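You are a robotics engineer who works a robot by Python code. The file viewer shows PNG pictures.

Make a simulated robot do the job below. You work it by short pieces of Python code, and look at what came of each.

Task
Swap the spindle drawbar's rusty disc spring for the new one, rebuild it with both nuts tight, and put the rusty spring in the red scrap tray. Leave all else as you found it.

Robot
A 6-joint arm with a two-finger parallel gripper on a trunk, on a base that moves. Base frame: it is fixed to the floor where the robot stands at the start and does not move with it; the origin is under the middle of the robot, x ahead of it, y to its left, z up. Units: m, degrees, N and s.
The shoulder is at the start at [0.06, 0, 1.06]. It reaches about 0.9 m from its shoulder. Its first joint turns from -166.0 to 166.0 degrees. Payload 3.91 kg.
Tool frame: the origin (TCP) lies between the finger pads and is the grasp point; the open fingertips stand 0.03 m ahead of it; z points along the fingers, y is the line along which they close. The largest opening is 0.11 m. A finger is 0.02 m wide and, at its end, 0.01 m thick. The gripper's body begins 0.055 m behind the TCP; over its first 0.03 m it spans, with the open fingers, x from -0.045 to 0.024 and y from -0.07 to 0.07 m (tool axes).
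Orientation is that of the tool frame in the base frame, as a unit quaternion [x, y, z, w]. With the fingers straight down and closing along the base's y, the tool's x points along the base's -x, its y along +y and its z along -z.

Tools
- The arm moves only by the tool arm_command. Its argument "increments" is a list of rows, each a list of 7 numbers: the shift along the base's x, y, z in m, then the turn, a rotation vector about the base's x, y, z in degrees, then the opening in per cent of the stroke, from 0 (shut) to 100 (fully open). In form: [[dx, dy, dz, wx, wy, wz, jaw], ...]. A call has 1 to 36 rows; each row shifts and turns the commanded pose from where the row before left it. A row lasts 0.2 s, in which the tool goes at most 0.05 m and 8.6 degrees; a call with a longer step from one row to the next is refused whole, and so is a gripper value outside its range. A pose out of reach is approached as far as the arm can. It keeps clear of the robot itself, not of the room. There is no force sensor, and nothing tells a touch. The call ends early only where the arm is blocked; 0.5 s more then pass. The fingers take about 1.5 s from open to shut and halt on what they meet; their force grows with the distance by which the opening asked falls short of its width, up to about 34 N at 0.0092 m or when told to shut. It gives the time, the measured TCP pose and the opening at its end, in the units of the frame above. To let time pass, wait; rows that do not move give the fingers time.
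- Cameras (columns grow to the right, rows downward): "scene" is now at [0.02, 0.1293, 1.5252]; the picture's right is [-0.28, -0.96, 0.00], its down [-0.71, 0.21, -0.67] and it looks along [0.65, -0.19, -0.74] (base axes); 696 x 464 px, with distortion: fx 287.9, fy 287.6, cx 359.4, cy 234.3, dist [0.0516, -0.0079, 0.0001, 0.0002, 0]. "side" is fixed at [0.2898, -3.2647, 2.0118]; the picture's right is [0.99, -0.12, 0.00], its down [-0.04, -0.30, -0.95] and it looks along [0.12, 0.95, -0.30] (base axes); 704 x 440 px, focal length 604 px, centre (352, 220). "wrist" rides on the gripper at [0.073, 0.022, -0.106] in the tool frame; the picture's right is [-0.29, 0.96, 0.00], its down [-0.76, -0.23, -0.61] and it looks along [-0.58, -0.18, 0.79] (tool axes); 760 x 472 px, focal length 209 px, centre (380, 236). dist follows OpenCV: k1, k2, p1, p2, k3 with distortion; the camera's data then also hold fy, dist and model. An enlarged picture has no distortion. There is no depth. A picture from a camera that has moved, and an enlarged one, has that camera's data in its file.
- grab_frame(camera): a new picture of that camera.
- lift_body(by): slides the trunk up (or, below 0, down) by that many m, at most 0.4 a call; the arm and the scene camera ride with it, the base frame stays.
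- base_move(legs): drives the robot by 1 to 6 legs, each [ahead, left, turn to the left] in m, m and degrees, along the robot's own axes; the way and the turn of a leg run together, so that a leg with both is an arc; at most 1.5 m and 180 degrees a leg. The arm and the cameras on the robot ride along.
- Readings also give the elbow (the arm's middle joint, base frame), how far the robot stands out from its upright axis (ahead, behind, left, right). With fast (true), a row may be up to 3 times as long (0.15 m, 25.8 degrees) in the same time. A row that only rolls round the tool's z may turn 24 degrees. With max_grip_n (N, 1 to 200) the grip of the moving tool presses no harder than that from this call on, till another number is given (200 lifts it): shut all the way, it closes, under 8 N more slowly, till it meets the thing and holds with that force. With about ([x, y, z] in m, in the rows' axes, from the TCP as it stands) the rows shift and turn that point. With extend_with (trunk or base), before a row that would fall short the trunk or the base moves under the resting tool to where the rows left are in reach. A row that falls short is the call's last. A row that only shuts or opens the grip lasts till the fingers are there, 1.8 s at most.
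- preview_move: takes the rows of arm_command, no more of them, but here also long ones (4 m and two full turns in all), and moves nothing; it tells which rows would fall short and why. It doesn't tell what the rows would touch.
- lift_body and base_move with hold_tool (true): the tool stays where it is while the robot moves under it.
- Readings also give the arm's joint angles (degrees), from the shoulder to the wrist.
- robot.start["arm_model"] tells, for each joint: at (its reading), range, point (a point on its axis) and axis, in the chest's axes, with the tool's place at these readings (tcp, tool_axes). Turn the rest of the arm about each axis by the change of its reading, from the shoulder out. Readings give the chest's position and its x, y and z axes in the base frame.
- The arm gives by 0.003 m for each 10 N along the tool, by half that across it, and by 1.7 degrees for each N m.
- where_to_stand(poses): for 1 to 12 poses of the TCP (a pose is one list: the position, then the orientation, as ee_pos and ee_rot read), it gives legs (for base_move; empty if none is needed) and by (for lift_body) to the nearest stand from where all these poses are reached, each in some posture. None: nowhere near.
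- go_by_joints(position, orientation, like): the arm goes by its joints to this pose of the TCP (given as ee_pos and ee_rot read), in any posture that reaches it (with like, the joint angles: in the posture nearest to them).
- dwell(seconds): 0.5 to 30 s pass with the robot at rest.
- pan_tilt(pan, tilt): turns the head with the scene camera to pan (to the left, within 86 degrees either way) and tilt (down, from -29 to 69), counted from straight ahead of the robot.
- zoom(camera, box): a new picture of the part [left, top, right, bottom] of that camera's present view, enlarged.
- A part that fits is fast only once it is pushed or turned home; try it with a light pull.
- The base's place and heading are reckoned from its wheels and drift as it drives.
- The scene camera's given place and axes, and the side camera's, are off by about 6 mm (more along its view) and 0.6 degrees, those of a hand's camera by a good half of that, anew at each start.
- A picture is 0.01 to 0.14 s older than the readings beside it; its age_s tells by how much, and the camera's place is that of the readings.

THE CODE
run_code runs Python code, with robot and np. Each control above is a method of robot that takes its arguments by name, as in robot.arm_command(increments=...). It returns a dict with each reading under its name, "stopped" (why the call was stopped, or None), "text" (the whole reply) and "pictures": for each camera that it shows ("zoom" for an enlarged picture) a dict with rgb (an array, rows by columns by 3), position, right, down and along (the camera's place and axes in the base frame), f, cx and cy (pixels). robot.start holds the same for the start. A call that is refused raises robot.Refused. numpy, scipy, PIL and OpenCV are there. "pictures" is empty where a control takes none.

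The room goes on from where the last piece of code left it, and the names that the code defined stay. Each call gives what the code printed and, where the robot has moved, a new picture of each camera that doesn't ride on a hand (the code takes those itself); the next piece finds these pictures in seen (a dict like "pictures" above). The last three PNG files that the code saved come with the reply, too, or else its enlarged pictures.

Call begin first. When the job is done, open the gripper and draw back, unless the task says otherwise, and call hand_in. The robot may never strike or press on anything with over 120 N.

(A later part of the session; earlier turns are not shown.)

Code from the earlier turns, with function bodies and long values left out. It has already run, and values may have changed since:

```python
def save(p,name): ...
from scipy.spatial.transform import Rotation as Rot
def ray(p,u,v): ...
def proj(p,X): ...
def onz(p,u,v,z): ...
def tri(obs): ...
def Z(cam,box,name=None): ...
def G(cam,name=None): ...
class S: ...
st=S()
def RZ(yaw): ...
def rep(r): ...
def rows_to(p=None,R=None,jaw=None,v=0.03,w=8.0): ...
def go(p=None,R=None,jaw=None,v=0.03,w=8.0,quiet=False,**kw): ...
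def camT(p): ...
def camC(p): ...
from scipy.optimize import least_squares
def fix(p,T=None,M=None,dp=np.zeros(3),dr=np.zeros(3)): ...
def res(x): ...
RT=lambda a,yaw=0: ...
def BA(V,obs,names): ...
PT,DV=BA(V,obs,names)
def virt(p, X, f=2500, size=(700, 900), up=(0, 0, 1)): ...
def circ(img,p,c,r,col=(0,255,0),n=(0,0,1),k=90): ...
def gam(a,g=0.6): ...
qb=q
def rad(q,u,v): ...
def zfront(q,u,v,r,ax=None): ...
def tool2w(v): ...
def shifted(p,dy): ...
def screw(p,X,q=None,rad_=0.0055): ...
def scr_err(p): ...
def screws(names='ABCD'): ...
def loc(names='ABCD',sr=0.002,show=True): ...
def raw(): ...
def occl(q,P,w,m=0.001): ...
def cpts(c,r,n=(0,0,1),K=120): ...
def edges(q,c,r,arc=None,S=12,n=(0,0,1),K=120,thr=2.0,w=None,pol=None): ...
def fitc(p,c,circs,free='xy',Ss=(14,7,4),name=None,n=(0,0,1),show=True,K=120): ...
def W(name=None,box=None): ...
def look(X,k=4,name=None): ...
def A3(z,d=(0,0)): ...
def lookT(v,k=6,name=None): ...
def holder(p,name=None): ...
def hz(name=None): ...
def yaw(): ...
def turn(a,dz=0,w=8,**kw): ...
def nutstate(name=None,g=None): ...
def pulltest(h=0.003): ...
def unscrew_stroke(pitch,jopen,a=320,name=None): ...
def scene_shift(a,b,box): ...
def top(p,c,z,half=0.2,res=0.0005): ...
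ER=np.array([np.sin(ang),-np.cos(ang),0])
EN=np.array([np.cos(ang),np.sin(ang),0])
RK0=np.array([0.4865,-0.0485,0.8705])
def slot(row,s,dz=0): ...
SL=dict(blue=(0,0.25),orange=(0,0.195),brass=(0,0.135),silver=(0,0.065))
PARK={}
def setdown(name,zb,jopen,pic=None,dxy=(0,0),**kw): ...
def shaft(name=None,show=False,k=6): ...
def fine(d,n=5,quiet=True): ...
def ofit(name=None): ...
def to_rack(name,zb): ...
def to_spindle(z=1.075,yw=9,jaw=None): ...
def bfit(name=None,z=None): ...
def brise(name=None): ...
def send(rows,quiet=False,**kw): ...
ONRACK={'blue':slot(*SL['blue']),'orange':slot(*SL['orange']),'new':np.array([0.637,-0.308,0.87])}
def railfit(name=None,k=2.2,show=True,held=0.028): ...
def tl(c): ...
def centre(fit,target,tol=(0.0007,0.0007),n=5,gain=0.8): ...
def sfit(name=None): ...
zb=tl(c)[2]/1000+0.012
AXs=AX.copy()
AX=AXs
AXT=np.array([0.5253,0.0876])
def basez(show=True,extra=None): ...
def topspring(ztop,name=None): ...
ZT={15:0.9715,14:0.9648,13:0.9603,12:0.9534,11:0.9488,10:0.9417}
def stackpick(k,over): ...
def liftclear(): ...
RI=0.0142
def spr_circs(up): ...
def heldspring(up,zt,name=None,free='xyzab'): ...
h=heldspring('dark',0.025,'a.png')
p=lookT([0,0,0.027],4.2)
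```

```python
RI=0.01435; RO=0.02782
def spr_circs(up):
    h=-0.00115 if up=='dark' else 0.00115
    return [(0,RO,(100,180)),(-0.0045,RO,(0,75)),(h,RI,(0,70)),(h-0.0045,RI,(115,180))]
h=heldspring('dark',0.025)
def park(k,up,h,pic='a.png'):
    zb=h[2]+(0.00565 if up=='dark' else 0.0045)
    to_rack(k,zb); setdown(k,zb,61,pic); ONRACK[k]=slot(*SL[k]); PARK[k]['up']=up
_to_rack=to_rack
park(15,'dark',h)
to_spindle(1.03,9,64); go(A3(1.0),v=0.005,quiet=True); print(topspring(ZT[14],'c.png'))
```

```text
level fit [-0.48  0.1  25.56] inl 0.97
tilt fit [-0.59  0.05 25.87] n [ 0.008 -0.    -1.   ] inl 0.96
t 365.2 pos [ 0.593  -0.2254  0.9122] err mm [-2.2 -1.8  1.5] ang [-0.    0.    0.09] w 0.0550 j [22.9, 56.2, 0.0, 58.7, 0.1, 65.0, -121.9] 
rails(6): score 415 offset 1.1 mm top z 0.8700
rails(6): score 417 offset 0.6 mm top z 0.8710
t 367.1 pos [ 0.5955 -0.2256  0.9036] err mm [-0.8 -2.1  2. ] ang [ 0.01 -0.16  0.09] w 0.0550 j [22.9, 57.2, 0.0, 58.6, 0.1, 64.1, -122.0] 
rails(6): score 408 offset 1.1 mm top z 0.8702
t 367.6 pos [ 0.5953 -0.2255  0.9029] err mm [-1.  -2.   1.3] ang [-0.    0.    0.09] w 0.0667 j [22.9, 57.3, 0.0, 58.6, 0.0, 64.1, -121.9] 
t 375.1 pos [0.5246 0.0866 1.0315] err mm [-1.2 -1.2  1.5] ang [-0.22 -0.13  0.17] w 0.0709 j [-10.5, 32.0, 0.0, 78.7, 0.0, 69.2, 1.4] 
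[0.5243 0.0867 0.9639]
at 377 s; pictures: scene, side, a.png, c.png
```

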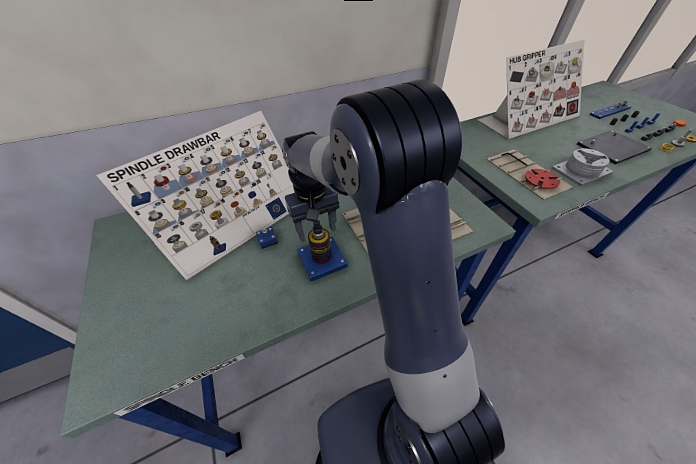

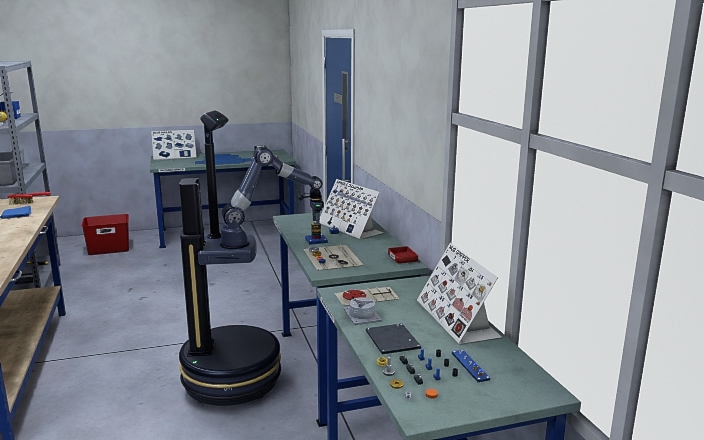

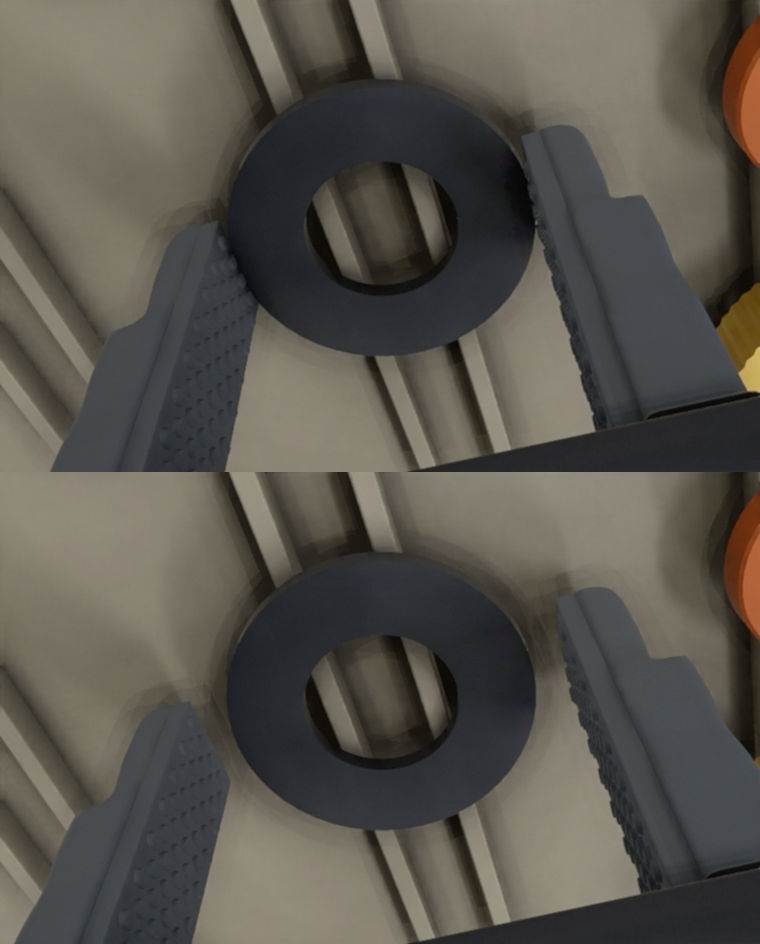

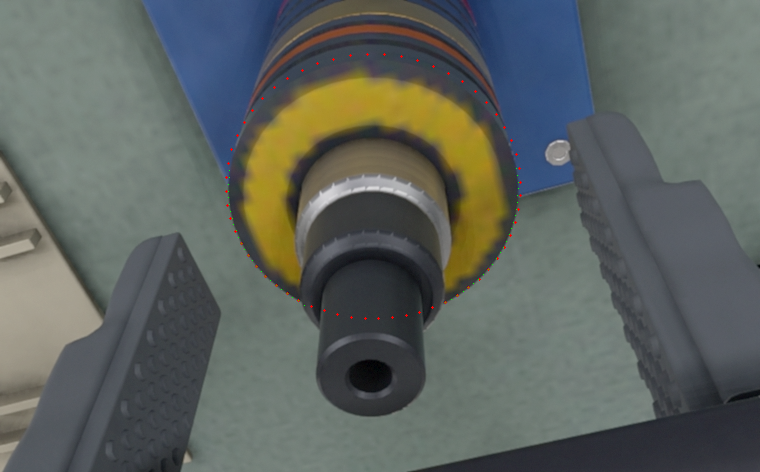

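```python
def topspring(ztop,name=None):
    d=basez(show=False); p=lookT([0,0,0.025],4.0)
    c0=np.r_[AXT,ztop]-d[:3]
    return fitc(p,c0,[(0,RO,(80,140))],'xy',name=name,Ss=(10,6,4),show=False)
stackpick(14,0.0034)
```

```text
at [ 0.93 -0.35 27.91] inl 0.88
  at [ 1.22  0.11 26.65] inl 0.82
  at [-0.21  0.05 25.61] inl 0.90
t 380.9 pos [0.522  0.0859 0.9911] err mm [-2.1 -1.4  1.1] ang [-0.23 -0.02  0.17] w 0.0549 j [-10.7, 34.9, 0.0, 82.0, -0.3, 63.0, 1.7] 
['A', 'B'] true-cmd mm [-0.33 -0.23  0.41] sd [0.33 0.34 0.31] cost 0.9
tip z 0.9609
t 382.8 pos [0.5228 0.0864 0.9999] err mm [-1.3 -0.9  1.9] ang [-0.12  0.11  0.17] w 0.0549 j [-10.5, 34.3, 0.0, 81.4, -0.1, 64.3, 1.4]
at 383 s; pictures: scene, side, a.png, b.png, c.png
```

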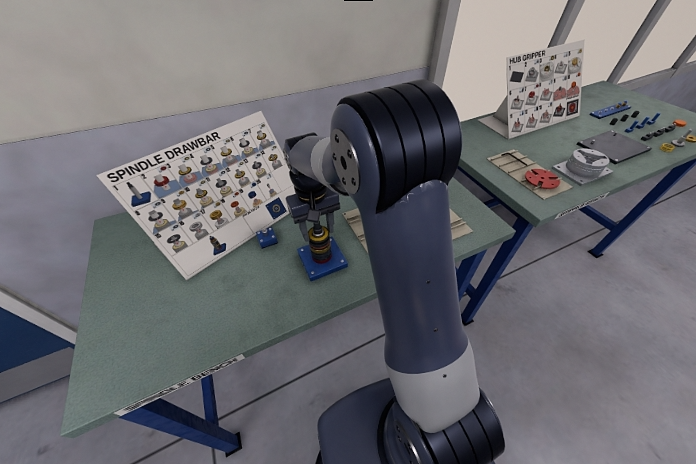

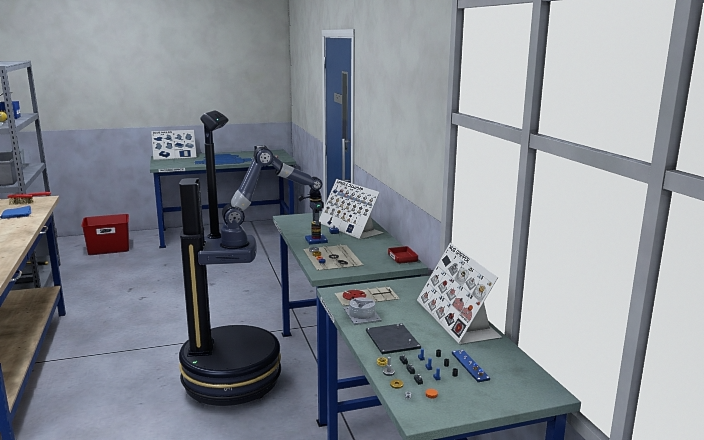

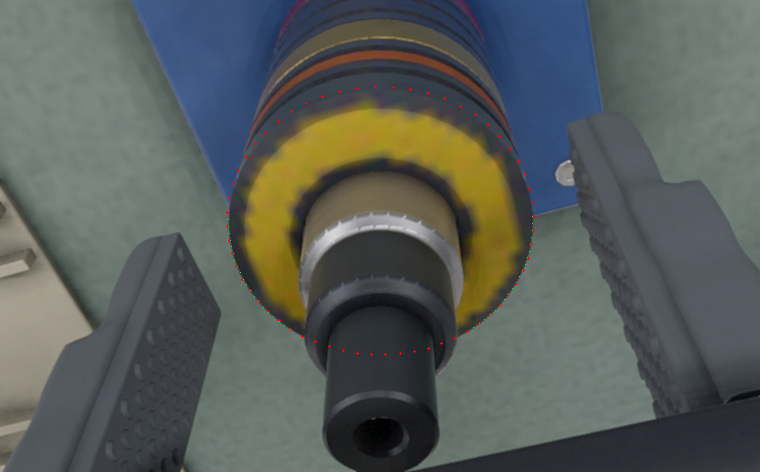

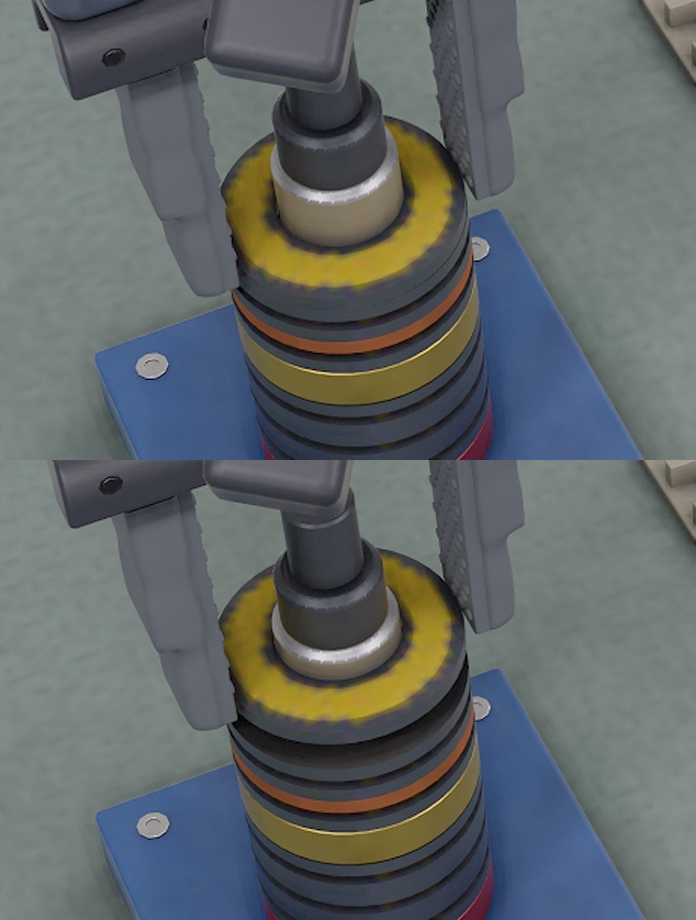

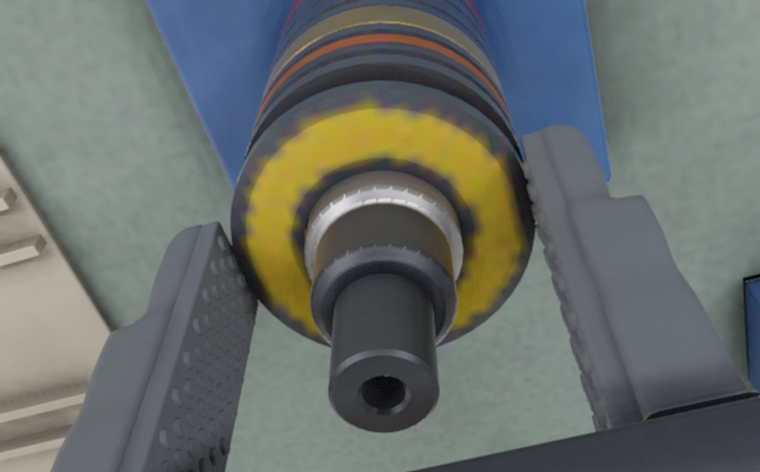

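```python
def spr_circs(up):
    h=-0.00115 if up=='dark' else 0.00115; o=(0,0.3,1.2); i=(0,-0.3,-1.2)
    return [(0,RO,(100,180),o),(-0.0045,RO,(0,75),o),(h,RI,(0,70),i),(h-0.0045,RI,(115,180),i)]
def carry(k,up,zt):
    liftclear(); go([0.55,-0.08,1.075],RZ(50),quiet=True)
    h=heldspring(up,zt); assert fitc.inl>0.7 and abs(st.last['width']-0.055)<0.0015
    park(k,up,h,None); p=look(slot(*SL[k]),3.0); return p
p14=carry(14,'yellow',0.0258)
to_spindle(1.03,9,64); go(A3(0.995),v=0.005,quiet=True)
stackpick(13,0.0044); save(gam(p14['rgb'],0.8),'a.png')
```

```text
t 389.6 pos [0.5236 0.0879 1.0763] err mm [-2.2  0.1  1.3] ang [-0.24  0.1   0.17] w 0.0549 j [-10.6, 29.4, 0.0, 74.4, -0.1, 76.1, 1.5] 
level fit [-1.14  0.1  25.69] inl 0.76
tilt fit [-1.16  0.12 25.92] n [-0.013 -0.006 -1.   ] inl 0.78
t 396.4 pos [ 0.5829 -0.1562  0.9113] err mm [-1.4 -1.7  1.6] ang [ 0.09 -0.07  0.01] w 0.0549 j [16.7, 51.8, 0.0, 67.9, 0.1, 60.2, -115.8] 
rails(6): score 390 offset 0.5 mm top z 0.8718
rails(6): score 392 offset 0.5 mm top z 0.8704
t 398.7 pos [ 0.5834 -0.1566  0.9031] err mm [-1.4 -2.2  3.1] ang [ 0.09 -0.07  0.01] w 0.0549 j [16.7, 52.6, 0.0, 67.9, 0.1, 59.4, -115.7] 
rails(6): score 391 offset 0.3 mm top z 0.8692
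t 399.3 pos [ 0.5832 -0.1561  0.9025] err mm [-1.6 -1.7  2.5] ang [-0.    0.    0.01] w 0.0667 j [16.6, 52.7, 0.0, 67.9, 0.0, 59.4, -115.7] 
t 406.6 pos [0.525  0.0874 1.0314] err mm [-0.8 -0.4  1.4] ang [-0.34 -0.03  0.17] w 0.0708 j [-10.8, 32.2, 0.0, 78.6, -0.3, 69.3, 1.7] 
  at [ 0.3  -0.15 27.24] inl 1.00
  at [ 1.55 -0.04 25.05] inl 1.00
  at [ 0.01 -0.01 25.03] inl 1.00
t 412.7 pos [0.5237 0.0872 0.9874] err mm [-0.9 -0.4  2.7] ang [0.11 0.12 0.06] w 0.0547 j [-10.4, 35.5, 0.0, 82.0, 0.2, 62.6, 1.2] 
['A', 'B'] true-cmd mm [-0.4  -0.11  1.02] sd [0.32 0.32 0.3 ] cost 0.6
tip z 0.9562
t 414.5 pos [0.523  0.0854 0.9945] err mm [-1.6 -2.2  1.8] ang [-0.01  0.11  0.17] w 0.0547 j [-10.5, 34.7, 0.0, 81.6, 0.1, 63.7, 1.3]
at 415 s; pictures: scene, side, b.png, c.png, a.png
```

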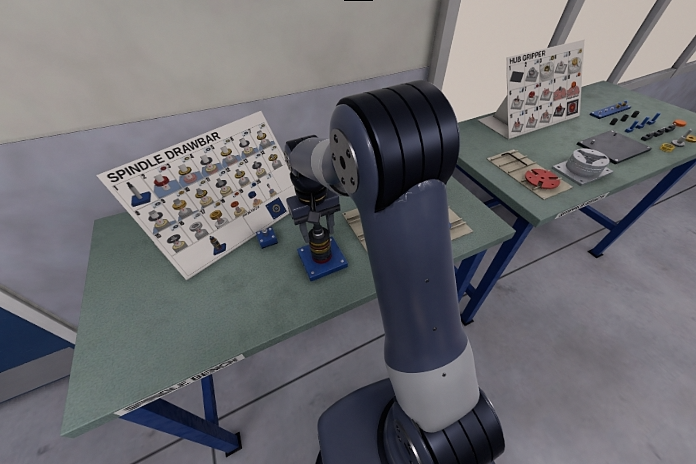

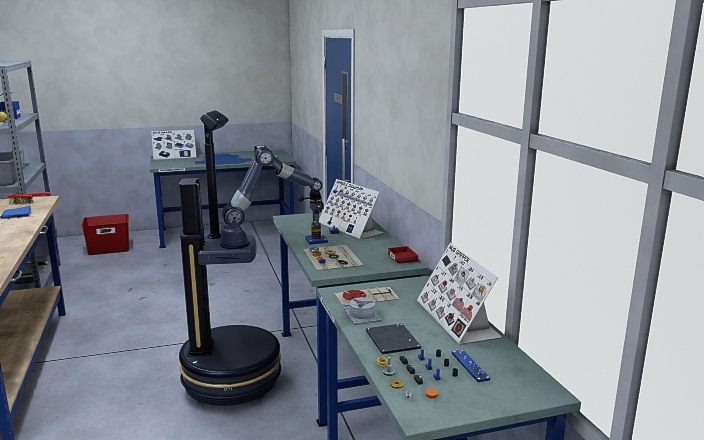

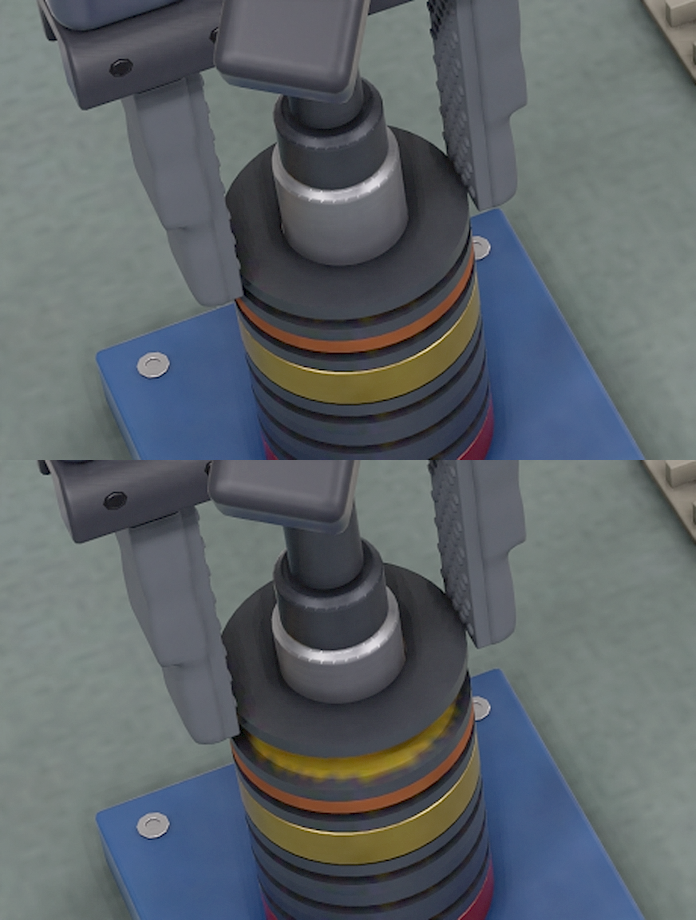

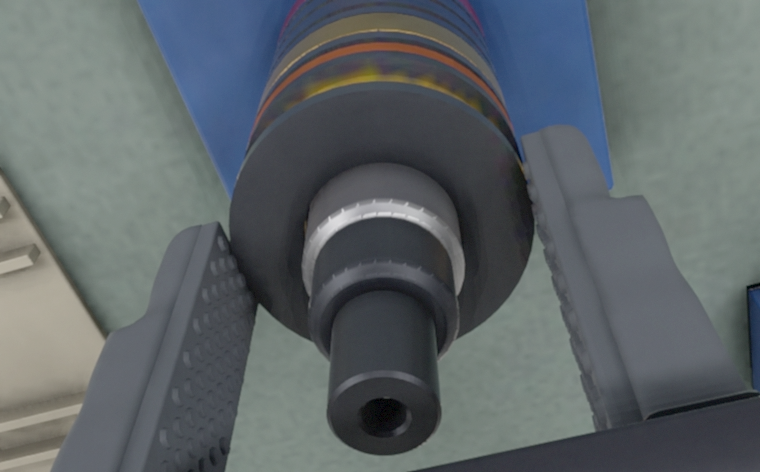

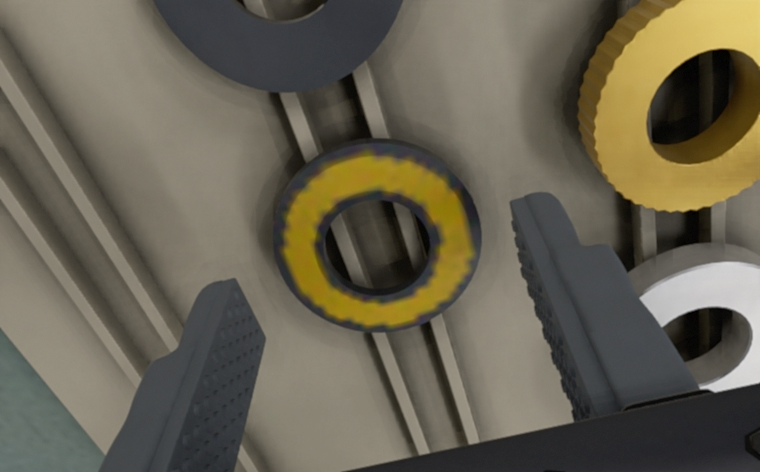

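```python
p13=carry(13,'dark',0.0255)
to_spindle(1.03,9,64); go(A3(0.99),v=0.005,quiet=True)
stackpick(12,0.0034); save(gam(p13['rgb'],0.8),'a.png')
```

```text
t 421.6 pos [0.5246 0.0867 1.0778] err mm [-1.2 -1.1  2.8] ang [-0.01  0.11  0.06] w 0.0547 j [-10.4, 29.5, 0.0, 74.3, 0.0, 76.2, 1.3] 
level fit [-1.07 -0.04 26.08] inl 0.98
tilt fit [-1.25 -0.09 26.58] n [ 0.012  0.004 -1.   ] inl 0.96
t 428.3 pos [ 0.573  -0.0867  0.9113] err mm [-0.3 -1.3  0.1] ang [ 0.09 -0.07  0.17] w 0.0547 j [9.7, 48.3, 0.0, 74.4, 0.0, 57.3, -108.7] 
rails(6): score 383 offset 0.0 mm top z 0.8708
rails(6): score 359 offset 0.7 mm top z 0.8704
t 430.3 pos [ 0.5731 -0.0865  0.9039] err mm [-0.2 -1.1  2.4] ang [ 0.01 -0.16  0.08] w 0.0547 j [9.6, 49.1, 0.0, 74.5, 0.0, 56.3, -108.7] 
rails(6): score 370 offset -0.3 mm top z 0.8692
t 430.8 pos [ 0.5735 -0.0868  0.9031] err mm [ 0.2 -1.4  1.6] ang [ 0.09 -0.07  0.08] w 0.0667 j [9.6, 49.3, 0.0, 74.4, 0.0, 56.3, -108.6] 
t 438.2 pos [0.5224 0.0865 1.0328] err mm [-3.4 -1.3  2.8] ang [-0.01  0.11  0.17] w 0.0710 j [-10.6, 31.9, 0.0, 78.9, 0.0, 69.1, 1.4] 
  at [ 1.3   0.56 27.81] inl 1.00
  at [ 0.92 -0.24 26.48] inl 0.97
  at [ 0.2  -0.22 26.02] inl 0.95
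t 444.4 pos [0.5243 0.0871 0.9806] err mm [ 0.3 -0.7  1.8] ang [-0.11 -0.01  0.17] w 0.0546 j [-10.7, 35.9, 0.0, 82.6, -0.2, 61.6, 1.6] 
['A', 'B'] true-cmd mm [-0.14 -0.5   0.99] sd [0.3  0.3  0.29] cost 1.1
tip z 0.9503
t 446.4 pos [0.5223 0.0863 0.9892] err mm [-1.7 -1.5  2.4] ang [-0.11 -0.01  0.17] w 0.0546 j [-10.6, 35.1, 0.0, 82.2, -0.2, 62.7, 1.5]
at 446 s; pictures: scene, side, b.png, c.png, a.png
```

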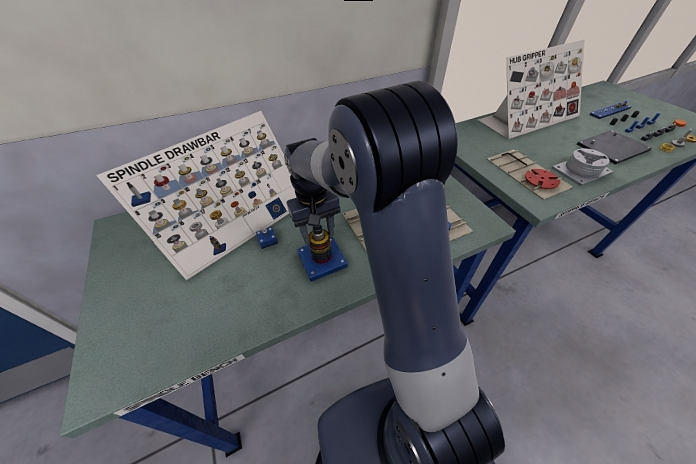

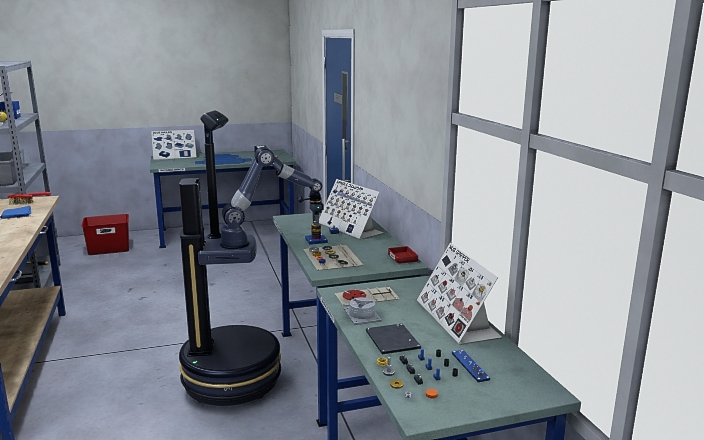

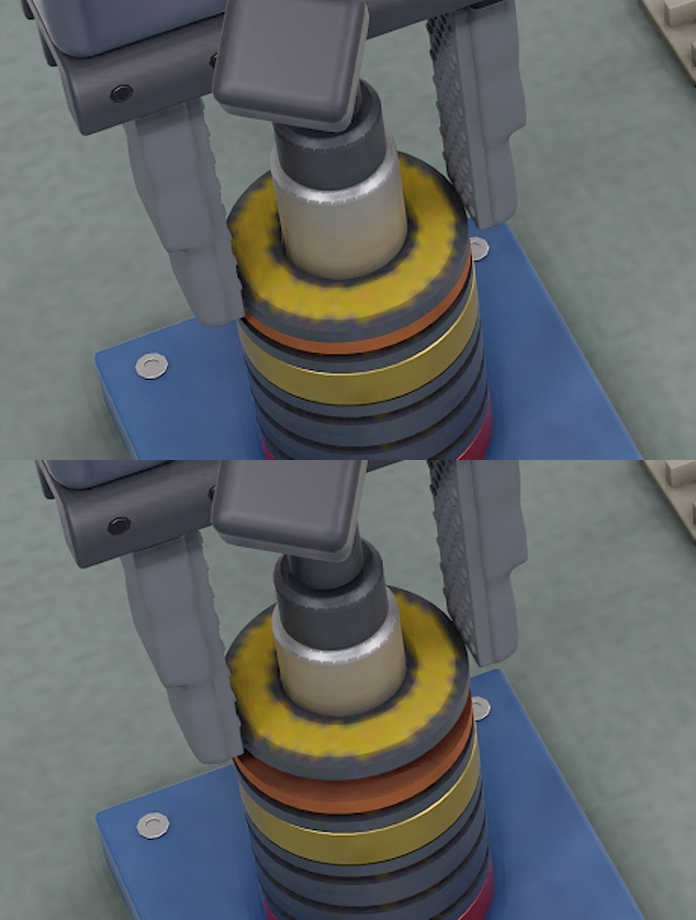

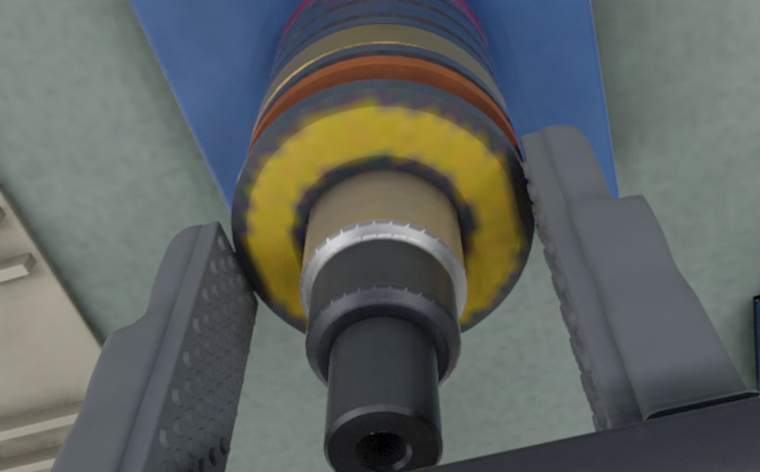

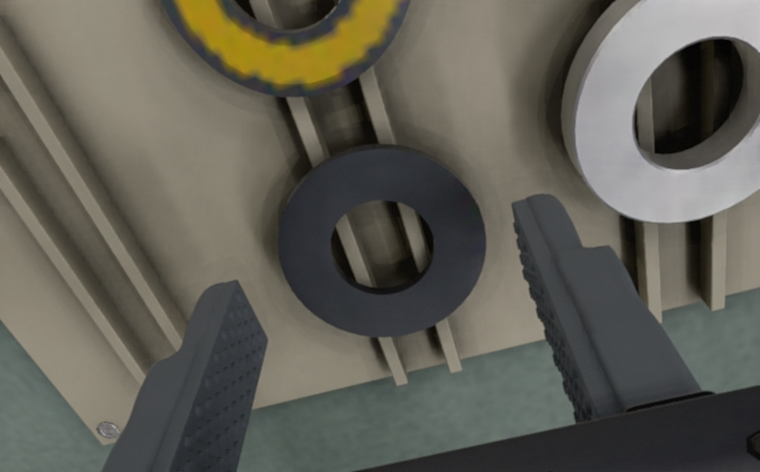

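```python
p12=carry(12,'yellow',0.026)
to_spindle(1.03,9,64); go(A3(0.985),v=0.005,quiet=True)
stackpick(11,0.0046); save(gam(p12['rgb'],0.8),'a.png')
```

```text
t 454.5 pos [0.5251 0.0868 1.0754] err mm [-0.7 -1.   0.4] ang [-0.12  0.11  0.17] w 0.0546 j [-10.6, 29.5, 0.0, 74.3, -0.2, 76.2, 1.5] 
level fit [-4.09 -0.62 32.36] inl 0.45
tilt fit [-1.51  0.11 27.02] n [-0.121 -0.003 -0.993] inl 0.73
t 461.5 pos [ 0.6576 -0.1077  0.9178] err mm [-0.2 -0.3  1.4] ang [-0.17  0.15 -0.24] w 0.0546 j [10.3, 60.0, 0.0, 50.0, -0.1, 70.1, -109.1] 
rails(4): score 260 offset 0.7 mm top z 0.8704
rails(4): score 265 offset 0.3 mm top z 0.8708
t 463.2 pos [ 0.6568 -0.1088  0.9108] err mm [-1.7 -1.5  3.7] ang [-0.19  0.31 -0.24] w 0.0546 j [10.3, 60.9, 0.0, 50.0, -0.1, 69.3, -109.1] 
rails(4): score 261 offset 0.7 mm top z 0.8698
t 463.8 pos [ 0.6568 -0.1083  0.9111] err mm [-1.7 -1.   4. ] ang [-0.1   0.24  0.24] w 0.0665 j [10.3, 60.9, 0.0, 49.9, -0.2, 69.4, -109.5] 
t 471.1 pos [0.5243 0.0857 1.0319] err mm [-1.5 -2.1  1.9] ang [-0.24  0.1   0.06] w 0.0707 j [-10.5, 32.2, 0.0, 78.6, -0.2, 69.3, 1.5] 
  at [ 0.45  0.17 27.02] inl 0.97
  at [ 0.44 -0.13 25.46] inl 1.00
  at [-0.31  0.46 24.75] inl 0.97
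t 477.3 pos [0.5261 0.0867 0.9741] err mm [ 1.  -1.   1.6] ang [0.11 0.12 0.29] w 0.0549 j [-10.4, 36.5, 0.0, 82.7, 0.2, 60.7, 1.2] 
['A', 'B'] true-cmd mm [-0.35 -0.3   0.76] sd [0.28 0.28 0.28] cost 0.6
tip z 0.9438
t 479.3 pos [0.5238 0.0858 0.982 ] err mm [-1.3 -1.9  1.5] ang [-0.01  0.11  0.17] w 0.0549 j [-10.6, 35.9, 0.0, 82.3, 0.0, 61.9, 1.4]
at 479 s; pictures: scene, side, b.png, c.png, a.png
```

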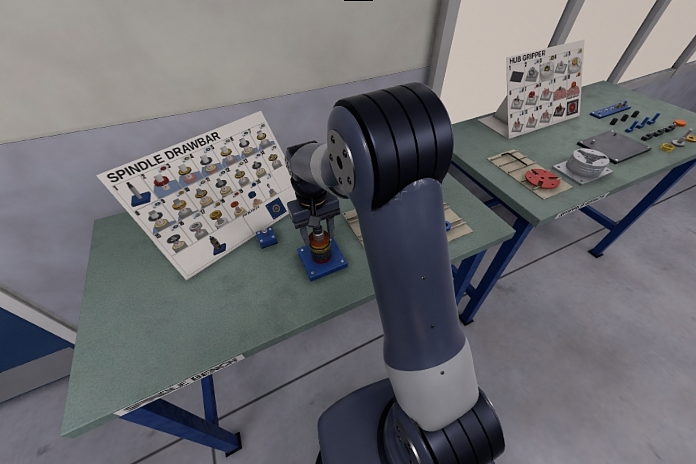

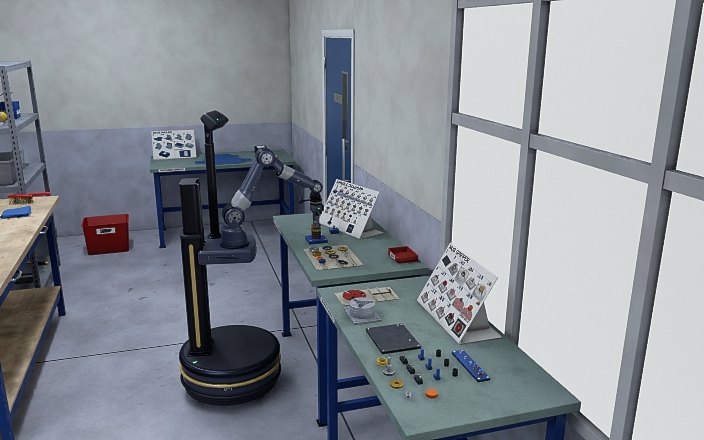

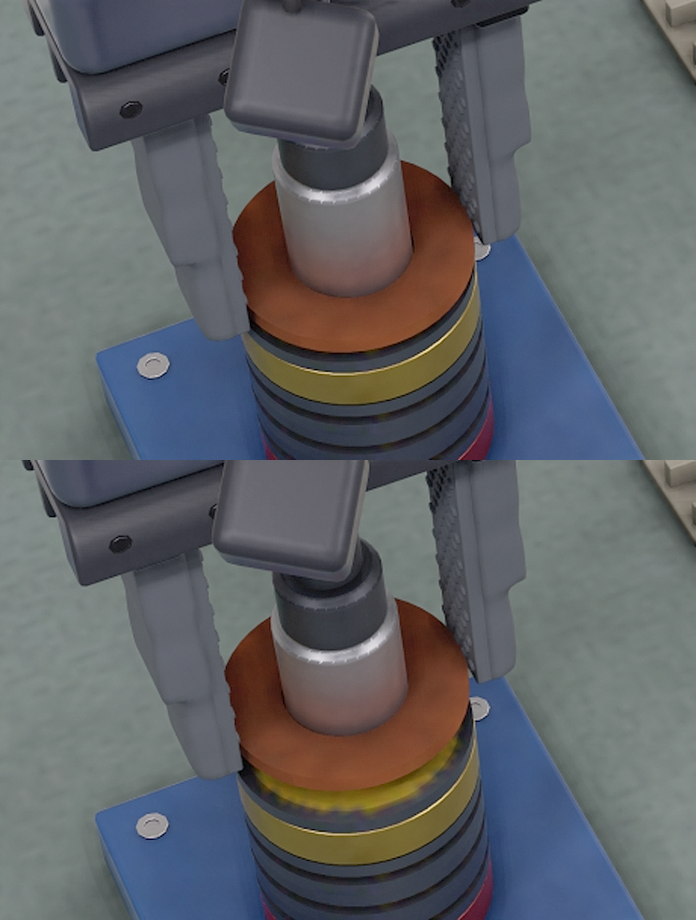

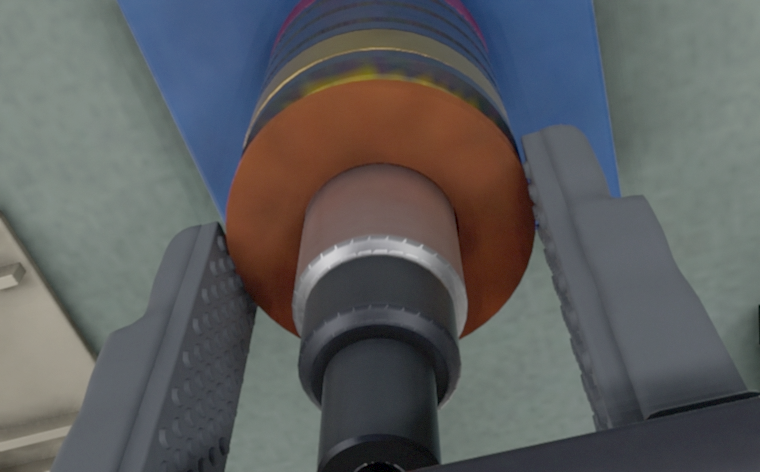

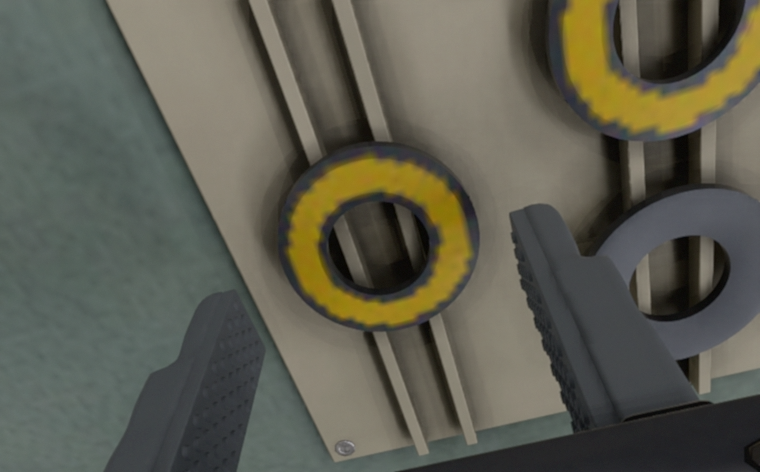

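```python
def heldspring(up,zt,name=None):
    p=lookT([0,0,0.027],4.2); best=None
    for a in (-8,0,8):
        n=st.R.apply(Rot.from_euler('y',a,degrees=True).apply([0,0,-1]))
        c=fitc(p,tool2w([0,0,zt]),spr_circs(up),'xyzab',show=False,Ss=(14,8,5,3),n=n)
        if best is None or fitc.inl*fitc.N>best[0]: best=(fitc.inl*fitc.N,c,fitc.n)
    c=fitc(p,best[1],spr_circs(up),'xyzab',name=name,show=False,Ss=(4,3),n=best[2]); n=st.R.inv().apply(fitc.n)
    heldspring.tilt=np.degrees(np.arcsin(n[0])); print('held',tl(c),'tilt x %.1f y %.1f deg'%(heldspring.tilt,np.degrees(np.arcsin(n[1]))),'inl %.2f'%fitc.inl)
    return tl(c)/1000
liftclear(); s=Z('scene',[290,205,348,265],'b.png')
go([0.55,-0.04,1.075],RZ(50),quiet=True); h=heldspring('dark',0.025,'a.png')
```

```text
t 488.0 pos [0.5253 0.0884 1.077 ] err mm [-0.5  0.6  2. ] ang [0.11 0.12 0.17] w 0.0549 j [-10.5, 29.5, 0.0, 74.3, 0.1, 76.3, 1.3] 
held [-0.3  -0.05 24.84] tilt x 0.8 y -0.2 deg inl 0.99
at 490 s; pictures: scene, side, b.png, a.png
```

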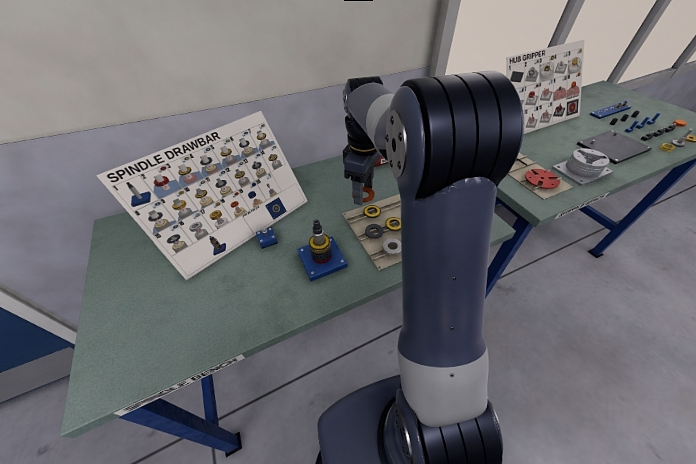

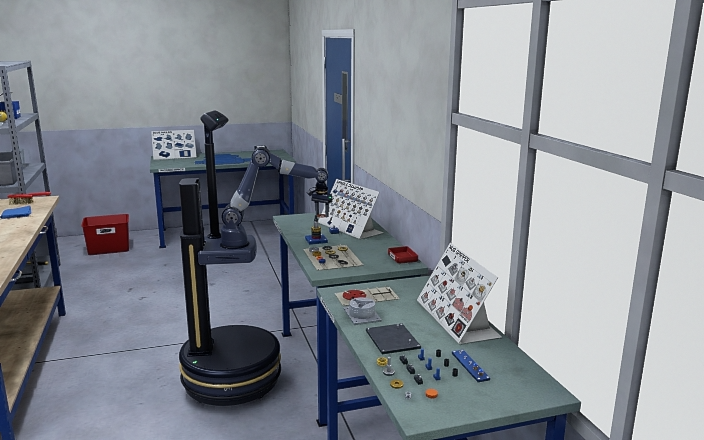

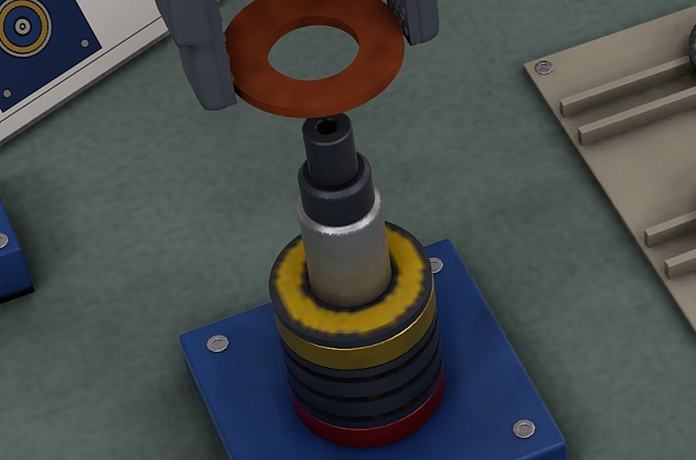

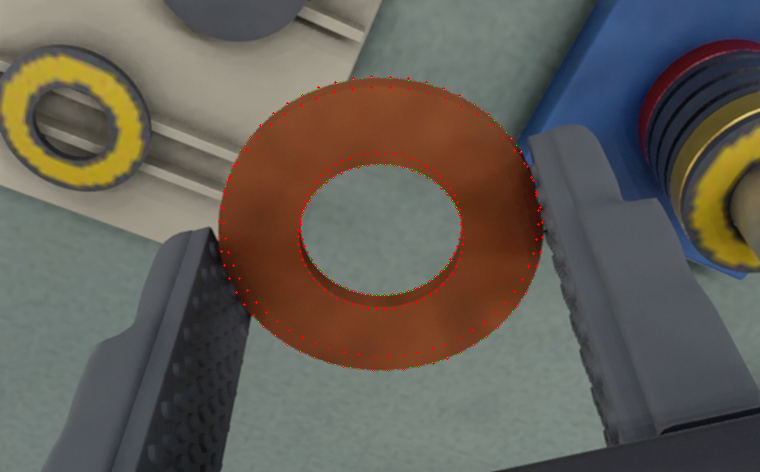

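```python
park(11,'dark',h,None); p11=look(slot(*SL[11]),3.0)
go(st.p+[0,0,0.03],quiet=True)
NS=np.array([0.637,-0.308,0.872])
go([NS[0]-0.005,NS[1]+0.003,0.945],RZ(9),jaw=70,w=7)
def freespring(c0,n0,up='dark',name=None,k=4.2,free='xyzab',show=True):
    p=look(c0,k)
    c=fitc(p,c0,spr_circs(up),'xy',show=False,Ss=(24,12),n=n0)
    c=fitc(p,c,spr_circs(up),free,name=name,show=False,Ss=(10,6,4,3),n=n0)
    if show: print('spring',c,'n',np.round(fitc.n,3),'tilt %.1f'%np.degrees(np.arccos(fitc.n[2])),'rack n,s: %.4f %.4f'%((c-RK0)@EN,(c-RK0)@ER),'inl %.2f'%fitc.inl,fitc.N)
    return c,fitc.n
cN,nN=freespring(NS,np.array([0,0,1])+0.2*EN,name='a.png'); save(gam(p11['rgb'],0.8),'b.png'); save(G('wrist'),'c.png')
```

```text
t 495.1 pos [ 0.6679 -0.1789  0.9126] err mm [-0.9 -2.3  2.6] ang [-0.    0.   -0.24] w 0.0549 j [16.4, 65.1, 0.0, 41.0, 0.0, 73.8, -115.2] 
rails(4): score 281 offset 0.7 mm top z 0.8706
rails(4): score 283 offset 1.2 mm top z 0.8714
t 497.0 pos [ 0.6693 -0.1779  0.9035] err mm [-0.2 -1.4  2.2] ang [-0.    0.   -0.24] w 0.0549 j [16.4, 65.9, 0.0, 41.1, 0.0, 72.9, -115.2] 
rails(4): score 280 offset 0.8 mm top z 0.8708
t 497.5 pos [ 0.6705 -0.1781  0.9021] err mm [ 1.  -1.6  0.8] ang [-0.01  0.16  0.25] w 0.0669 j [16.3, 66.1, 0.0, 40.6, 0.0, 73.2, -115.5] 
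t 502.4 pos [ 0.6311 -0.3051  0.9474] err mm [-0.9 -0.1  2.4] ang [-0.13  0.22 -0.05] w 0.0770 j [28.2, 66.0, 0.0, 33.1, -0.1, 81.0, -37.1] 
spring [ 0.6359 -0.3069  0.8735] n [0.233 0.035 0.992] tilt 7.1 rack n,s: 0.1071 0.2786 inl 0.94 148
at 502 s; pictures: scene, side, a.png, b.png, c.png
```

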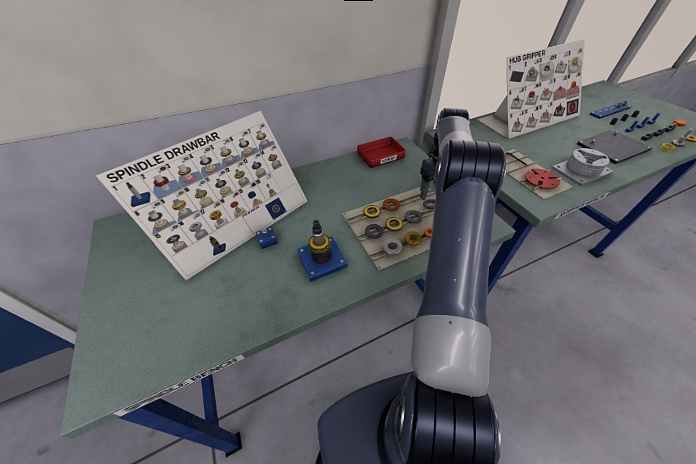

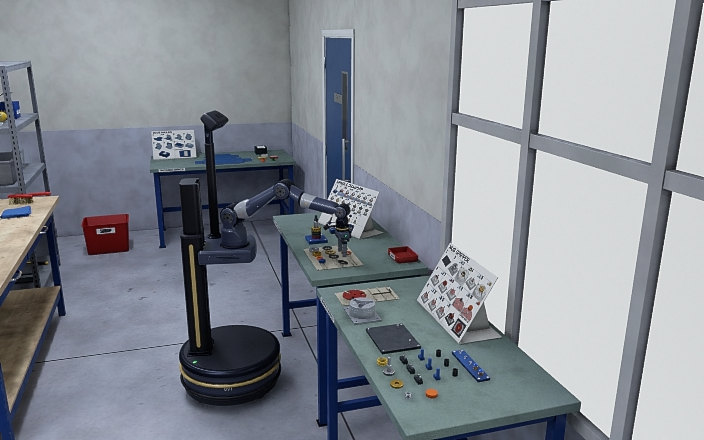

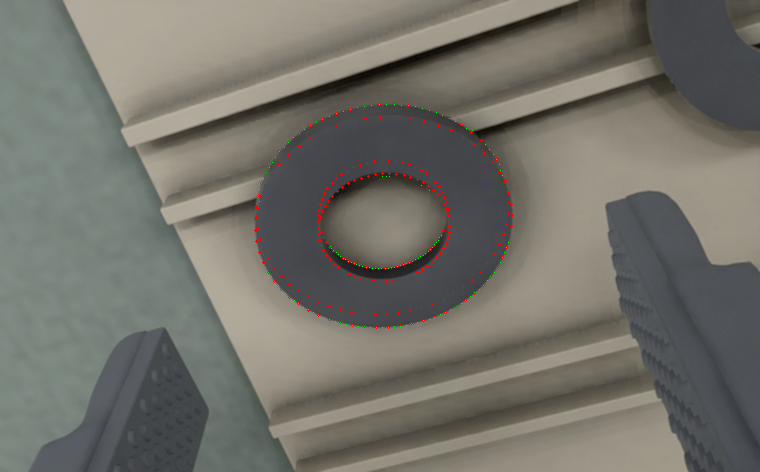

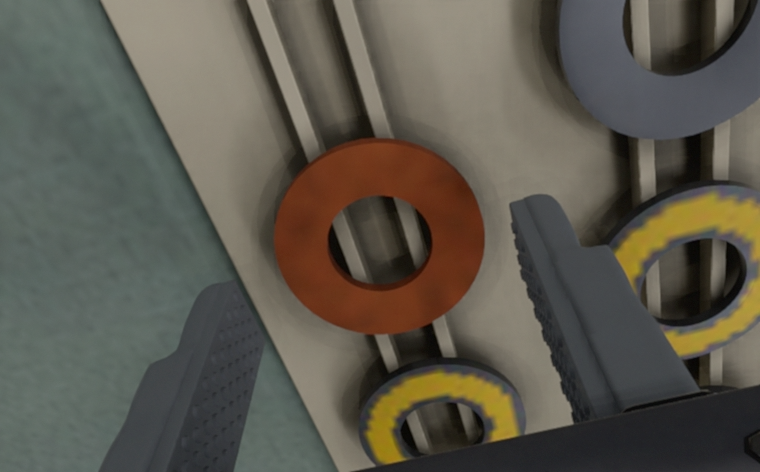

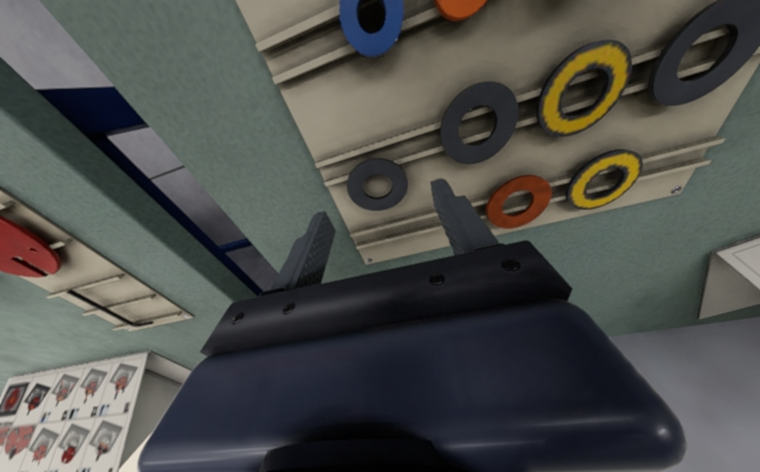

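```python
nN=nN/np.linalg.norm(nN); print(np.degrees(np.arccos(nN[2])))
go([cN[0],cN[1],cN[2]+0.036],jaw=64,v=0.006)
def nfit():
    global cN,nN
    cN,nN=freespring(cN,nN,name='a.png',show=False); return cN
go([cN[0],cN[1],cN[2]+0.026],v=0.003,quiet=True)
centre(nfit,[0,0,0.0238],(0.0009,0.0009),n=6); print(nN, np.degrees(np.arccos(nN[2])))
go(jaw=0); save(gam(lookT([0,0,0.027],4.2)['rgb']),'b.png')
go(st.p+[0,0,0.015],v=0.002); go(st.p+[0,0,0.03],v=0.01,quiet=True)
p=lookT([0,0,0.027],4.2); c=fitc(p,tool2w([0,0,0.0238]),spr_circs('dark'),'xyzab',name='c.png',Ss=(14,8,5,3),n=nN); nH=st.R.inv().apply(fitc.n); hH=tl(c)/1000; print(nH)
```

```text
13.332537415744886
t 504.2 pos [ 0.6346 -0.3092  0.9108] err mm [-1.3 -2.3  1.3] ang [-0.14  0.33 -0.05] w 0.0701 j [28.2, 69.3, 0.0, 32.7, -0.1, 78.2, -37.1] 
  at [-0.08  0.19 25.96] inl 0.80
  at [ 0.97  0.67 24.78] inl 0.78
  at [-0.18  0.03 22.68] inl 0.78
  at [-0.09  0.05 23.7 ] inl 0.77
[0.2307 0.0339 0.9724] 13.483618117809193
t 509.7 pos [ 0.6338 -0.3082  0.8999] err mm [-1.2 -1.7  2. ] ang [-0.12  0.11 -0.05] w 0.0551 j [28.2, 69.7, 0.0, 34.0, -0.1, 76.3, -37.1] 
t 511.6 pos [ 0.6341 -0.3079  0.9143] err mm [-0.9 -1.4  1.4] ang [-0.12  0.11 -0.05] w 0.0551 j [28.2, 68.4, 0.0, 33.8, -0.1, 77.7, -37.1] 
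fit [ 0.6363 -0.3064  0.9171]  n [0.208 0.037 0.977] pts [47, 47, 47, 43] inl 0.84 tool mm [-1.28 -0.07 25.81]
[-0.2109  0.0042 -0.9775]
at 513 s; pictures: scene, side, a.png, b.png, c.png
```

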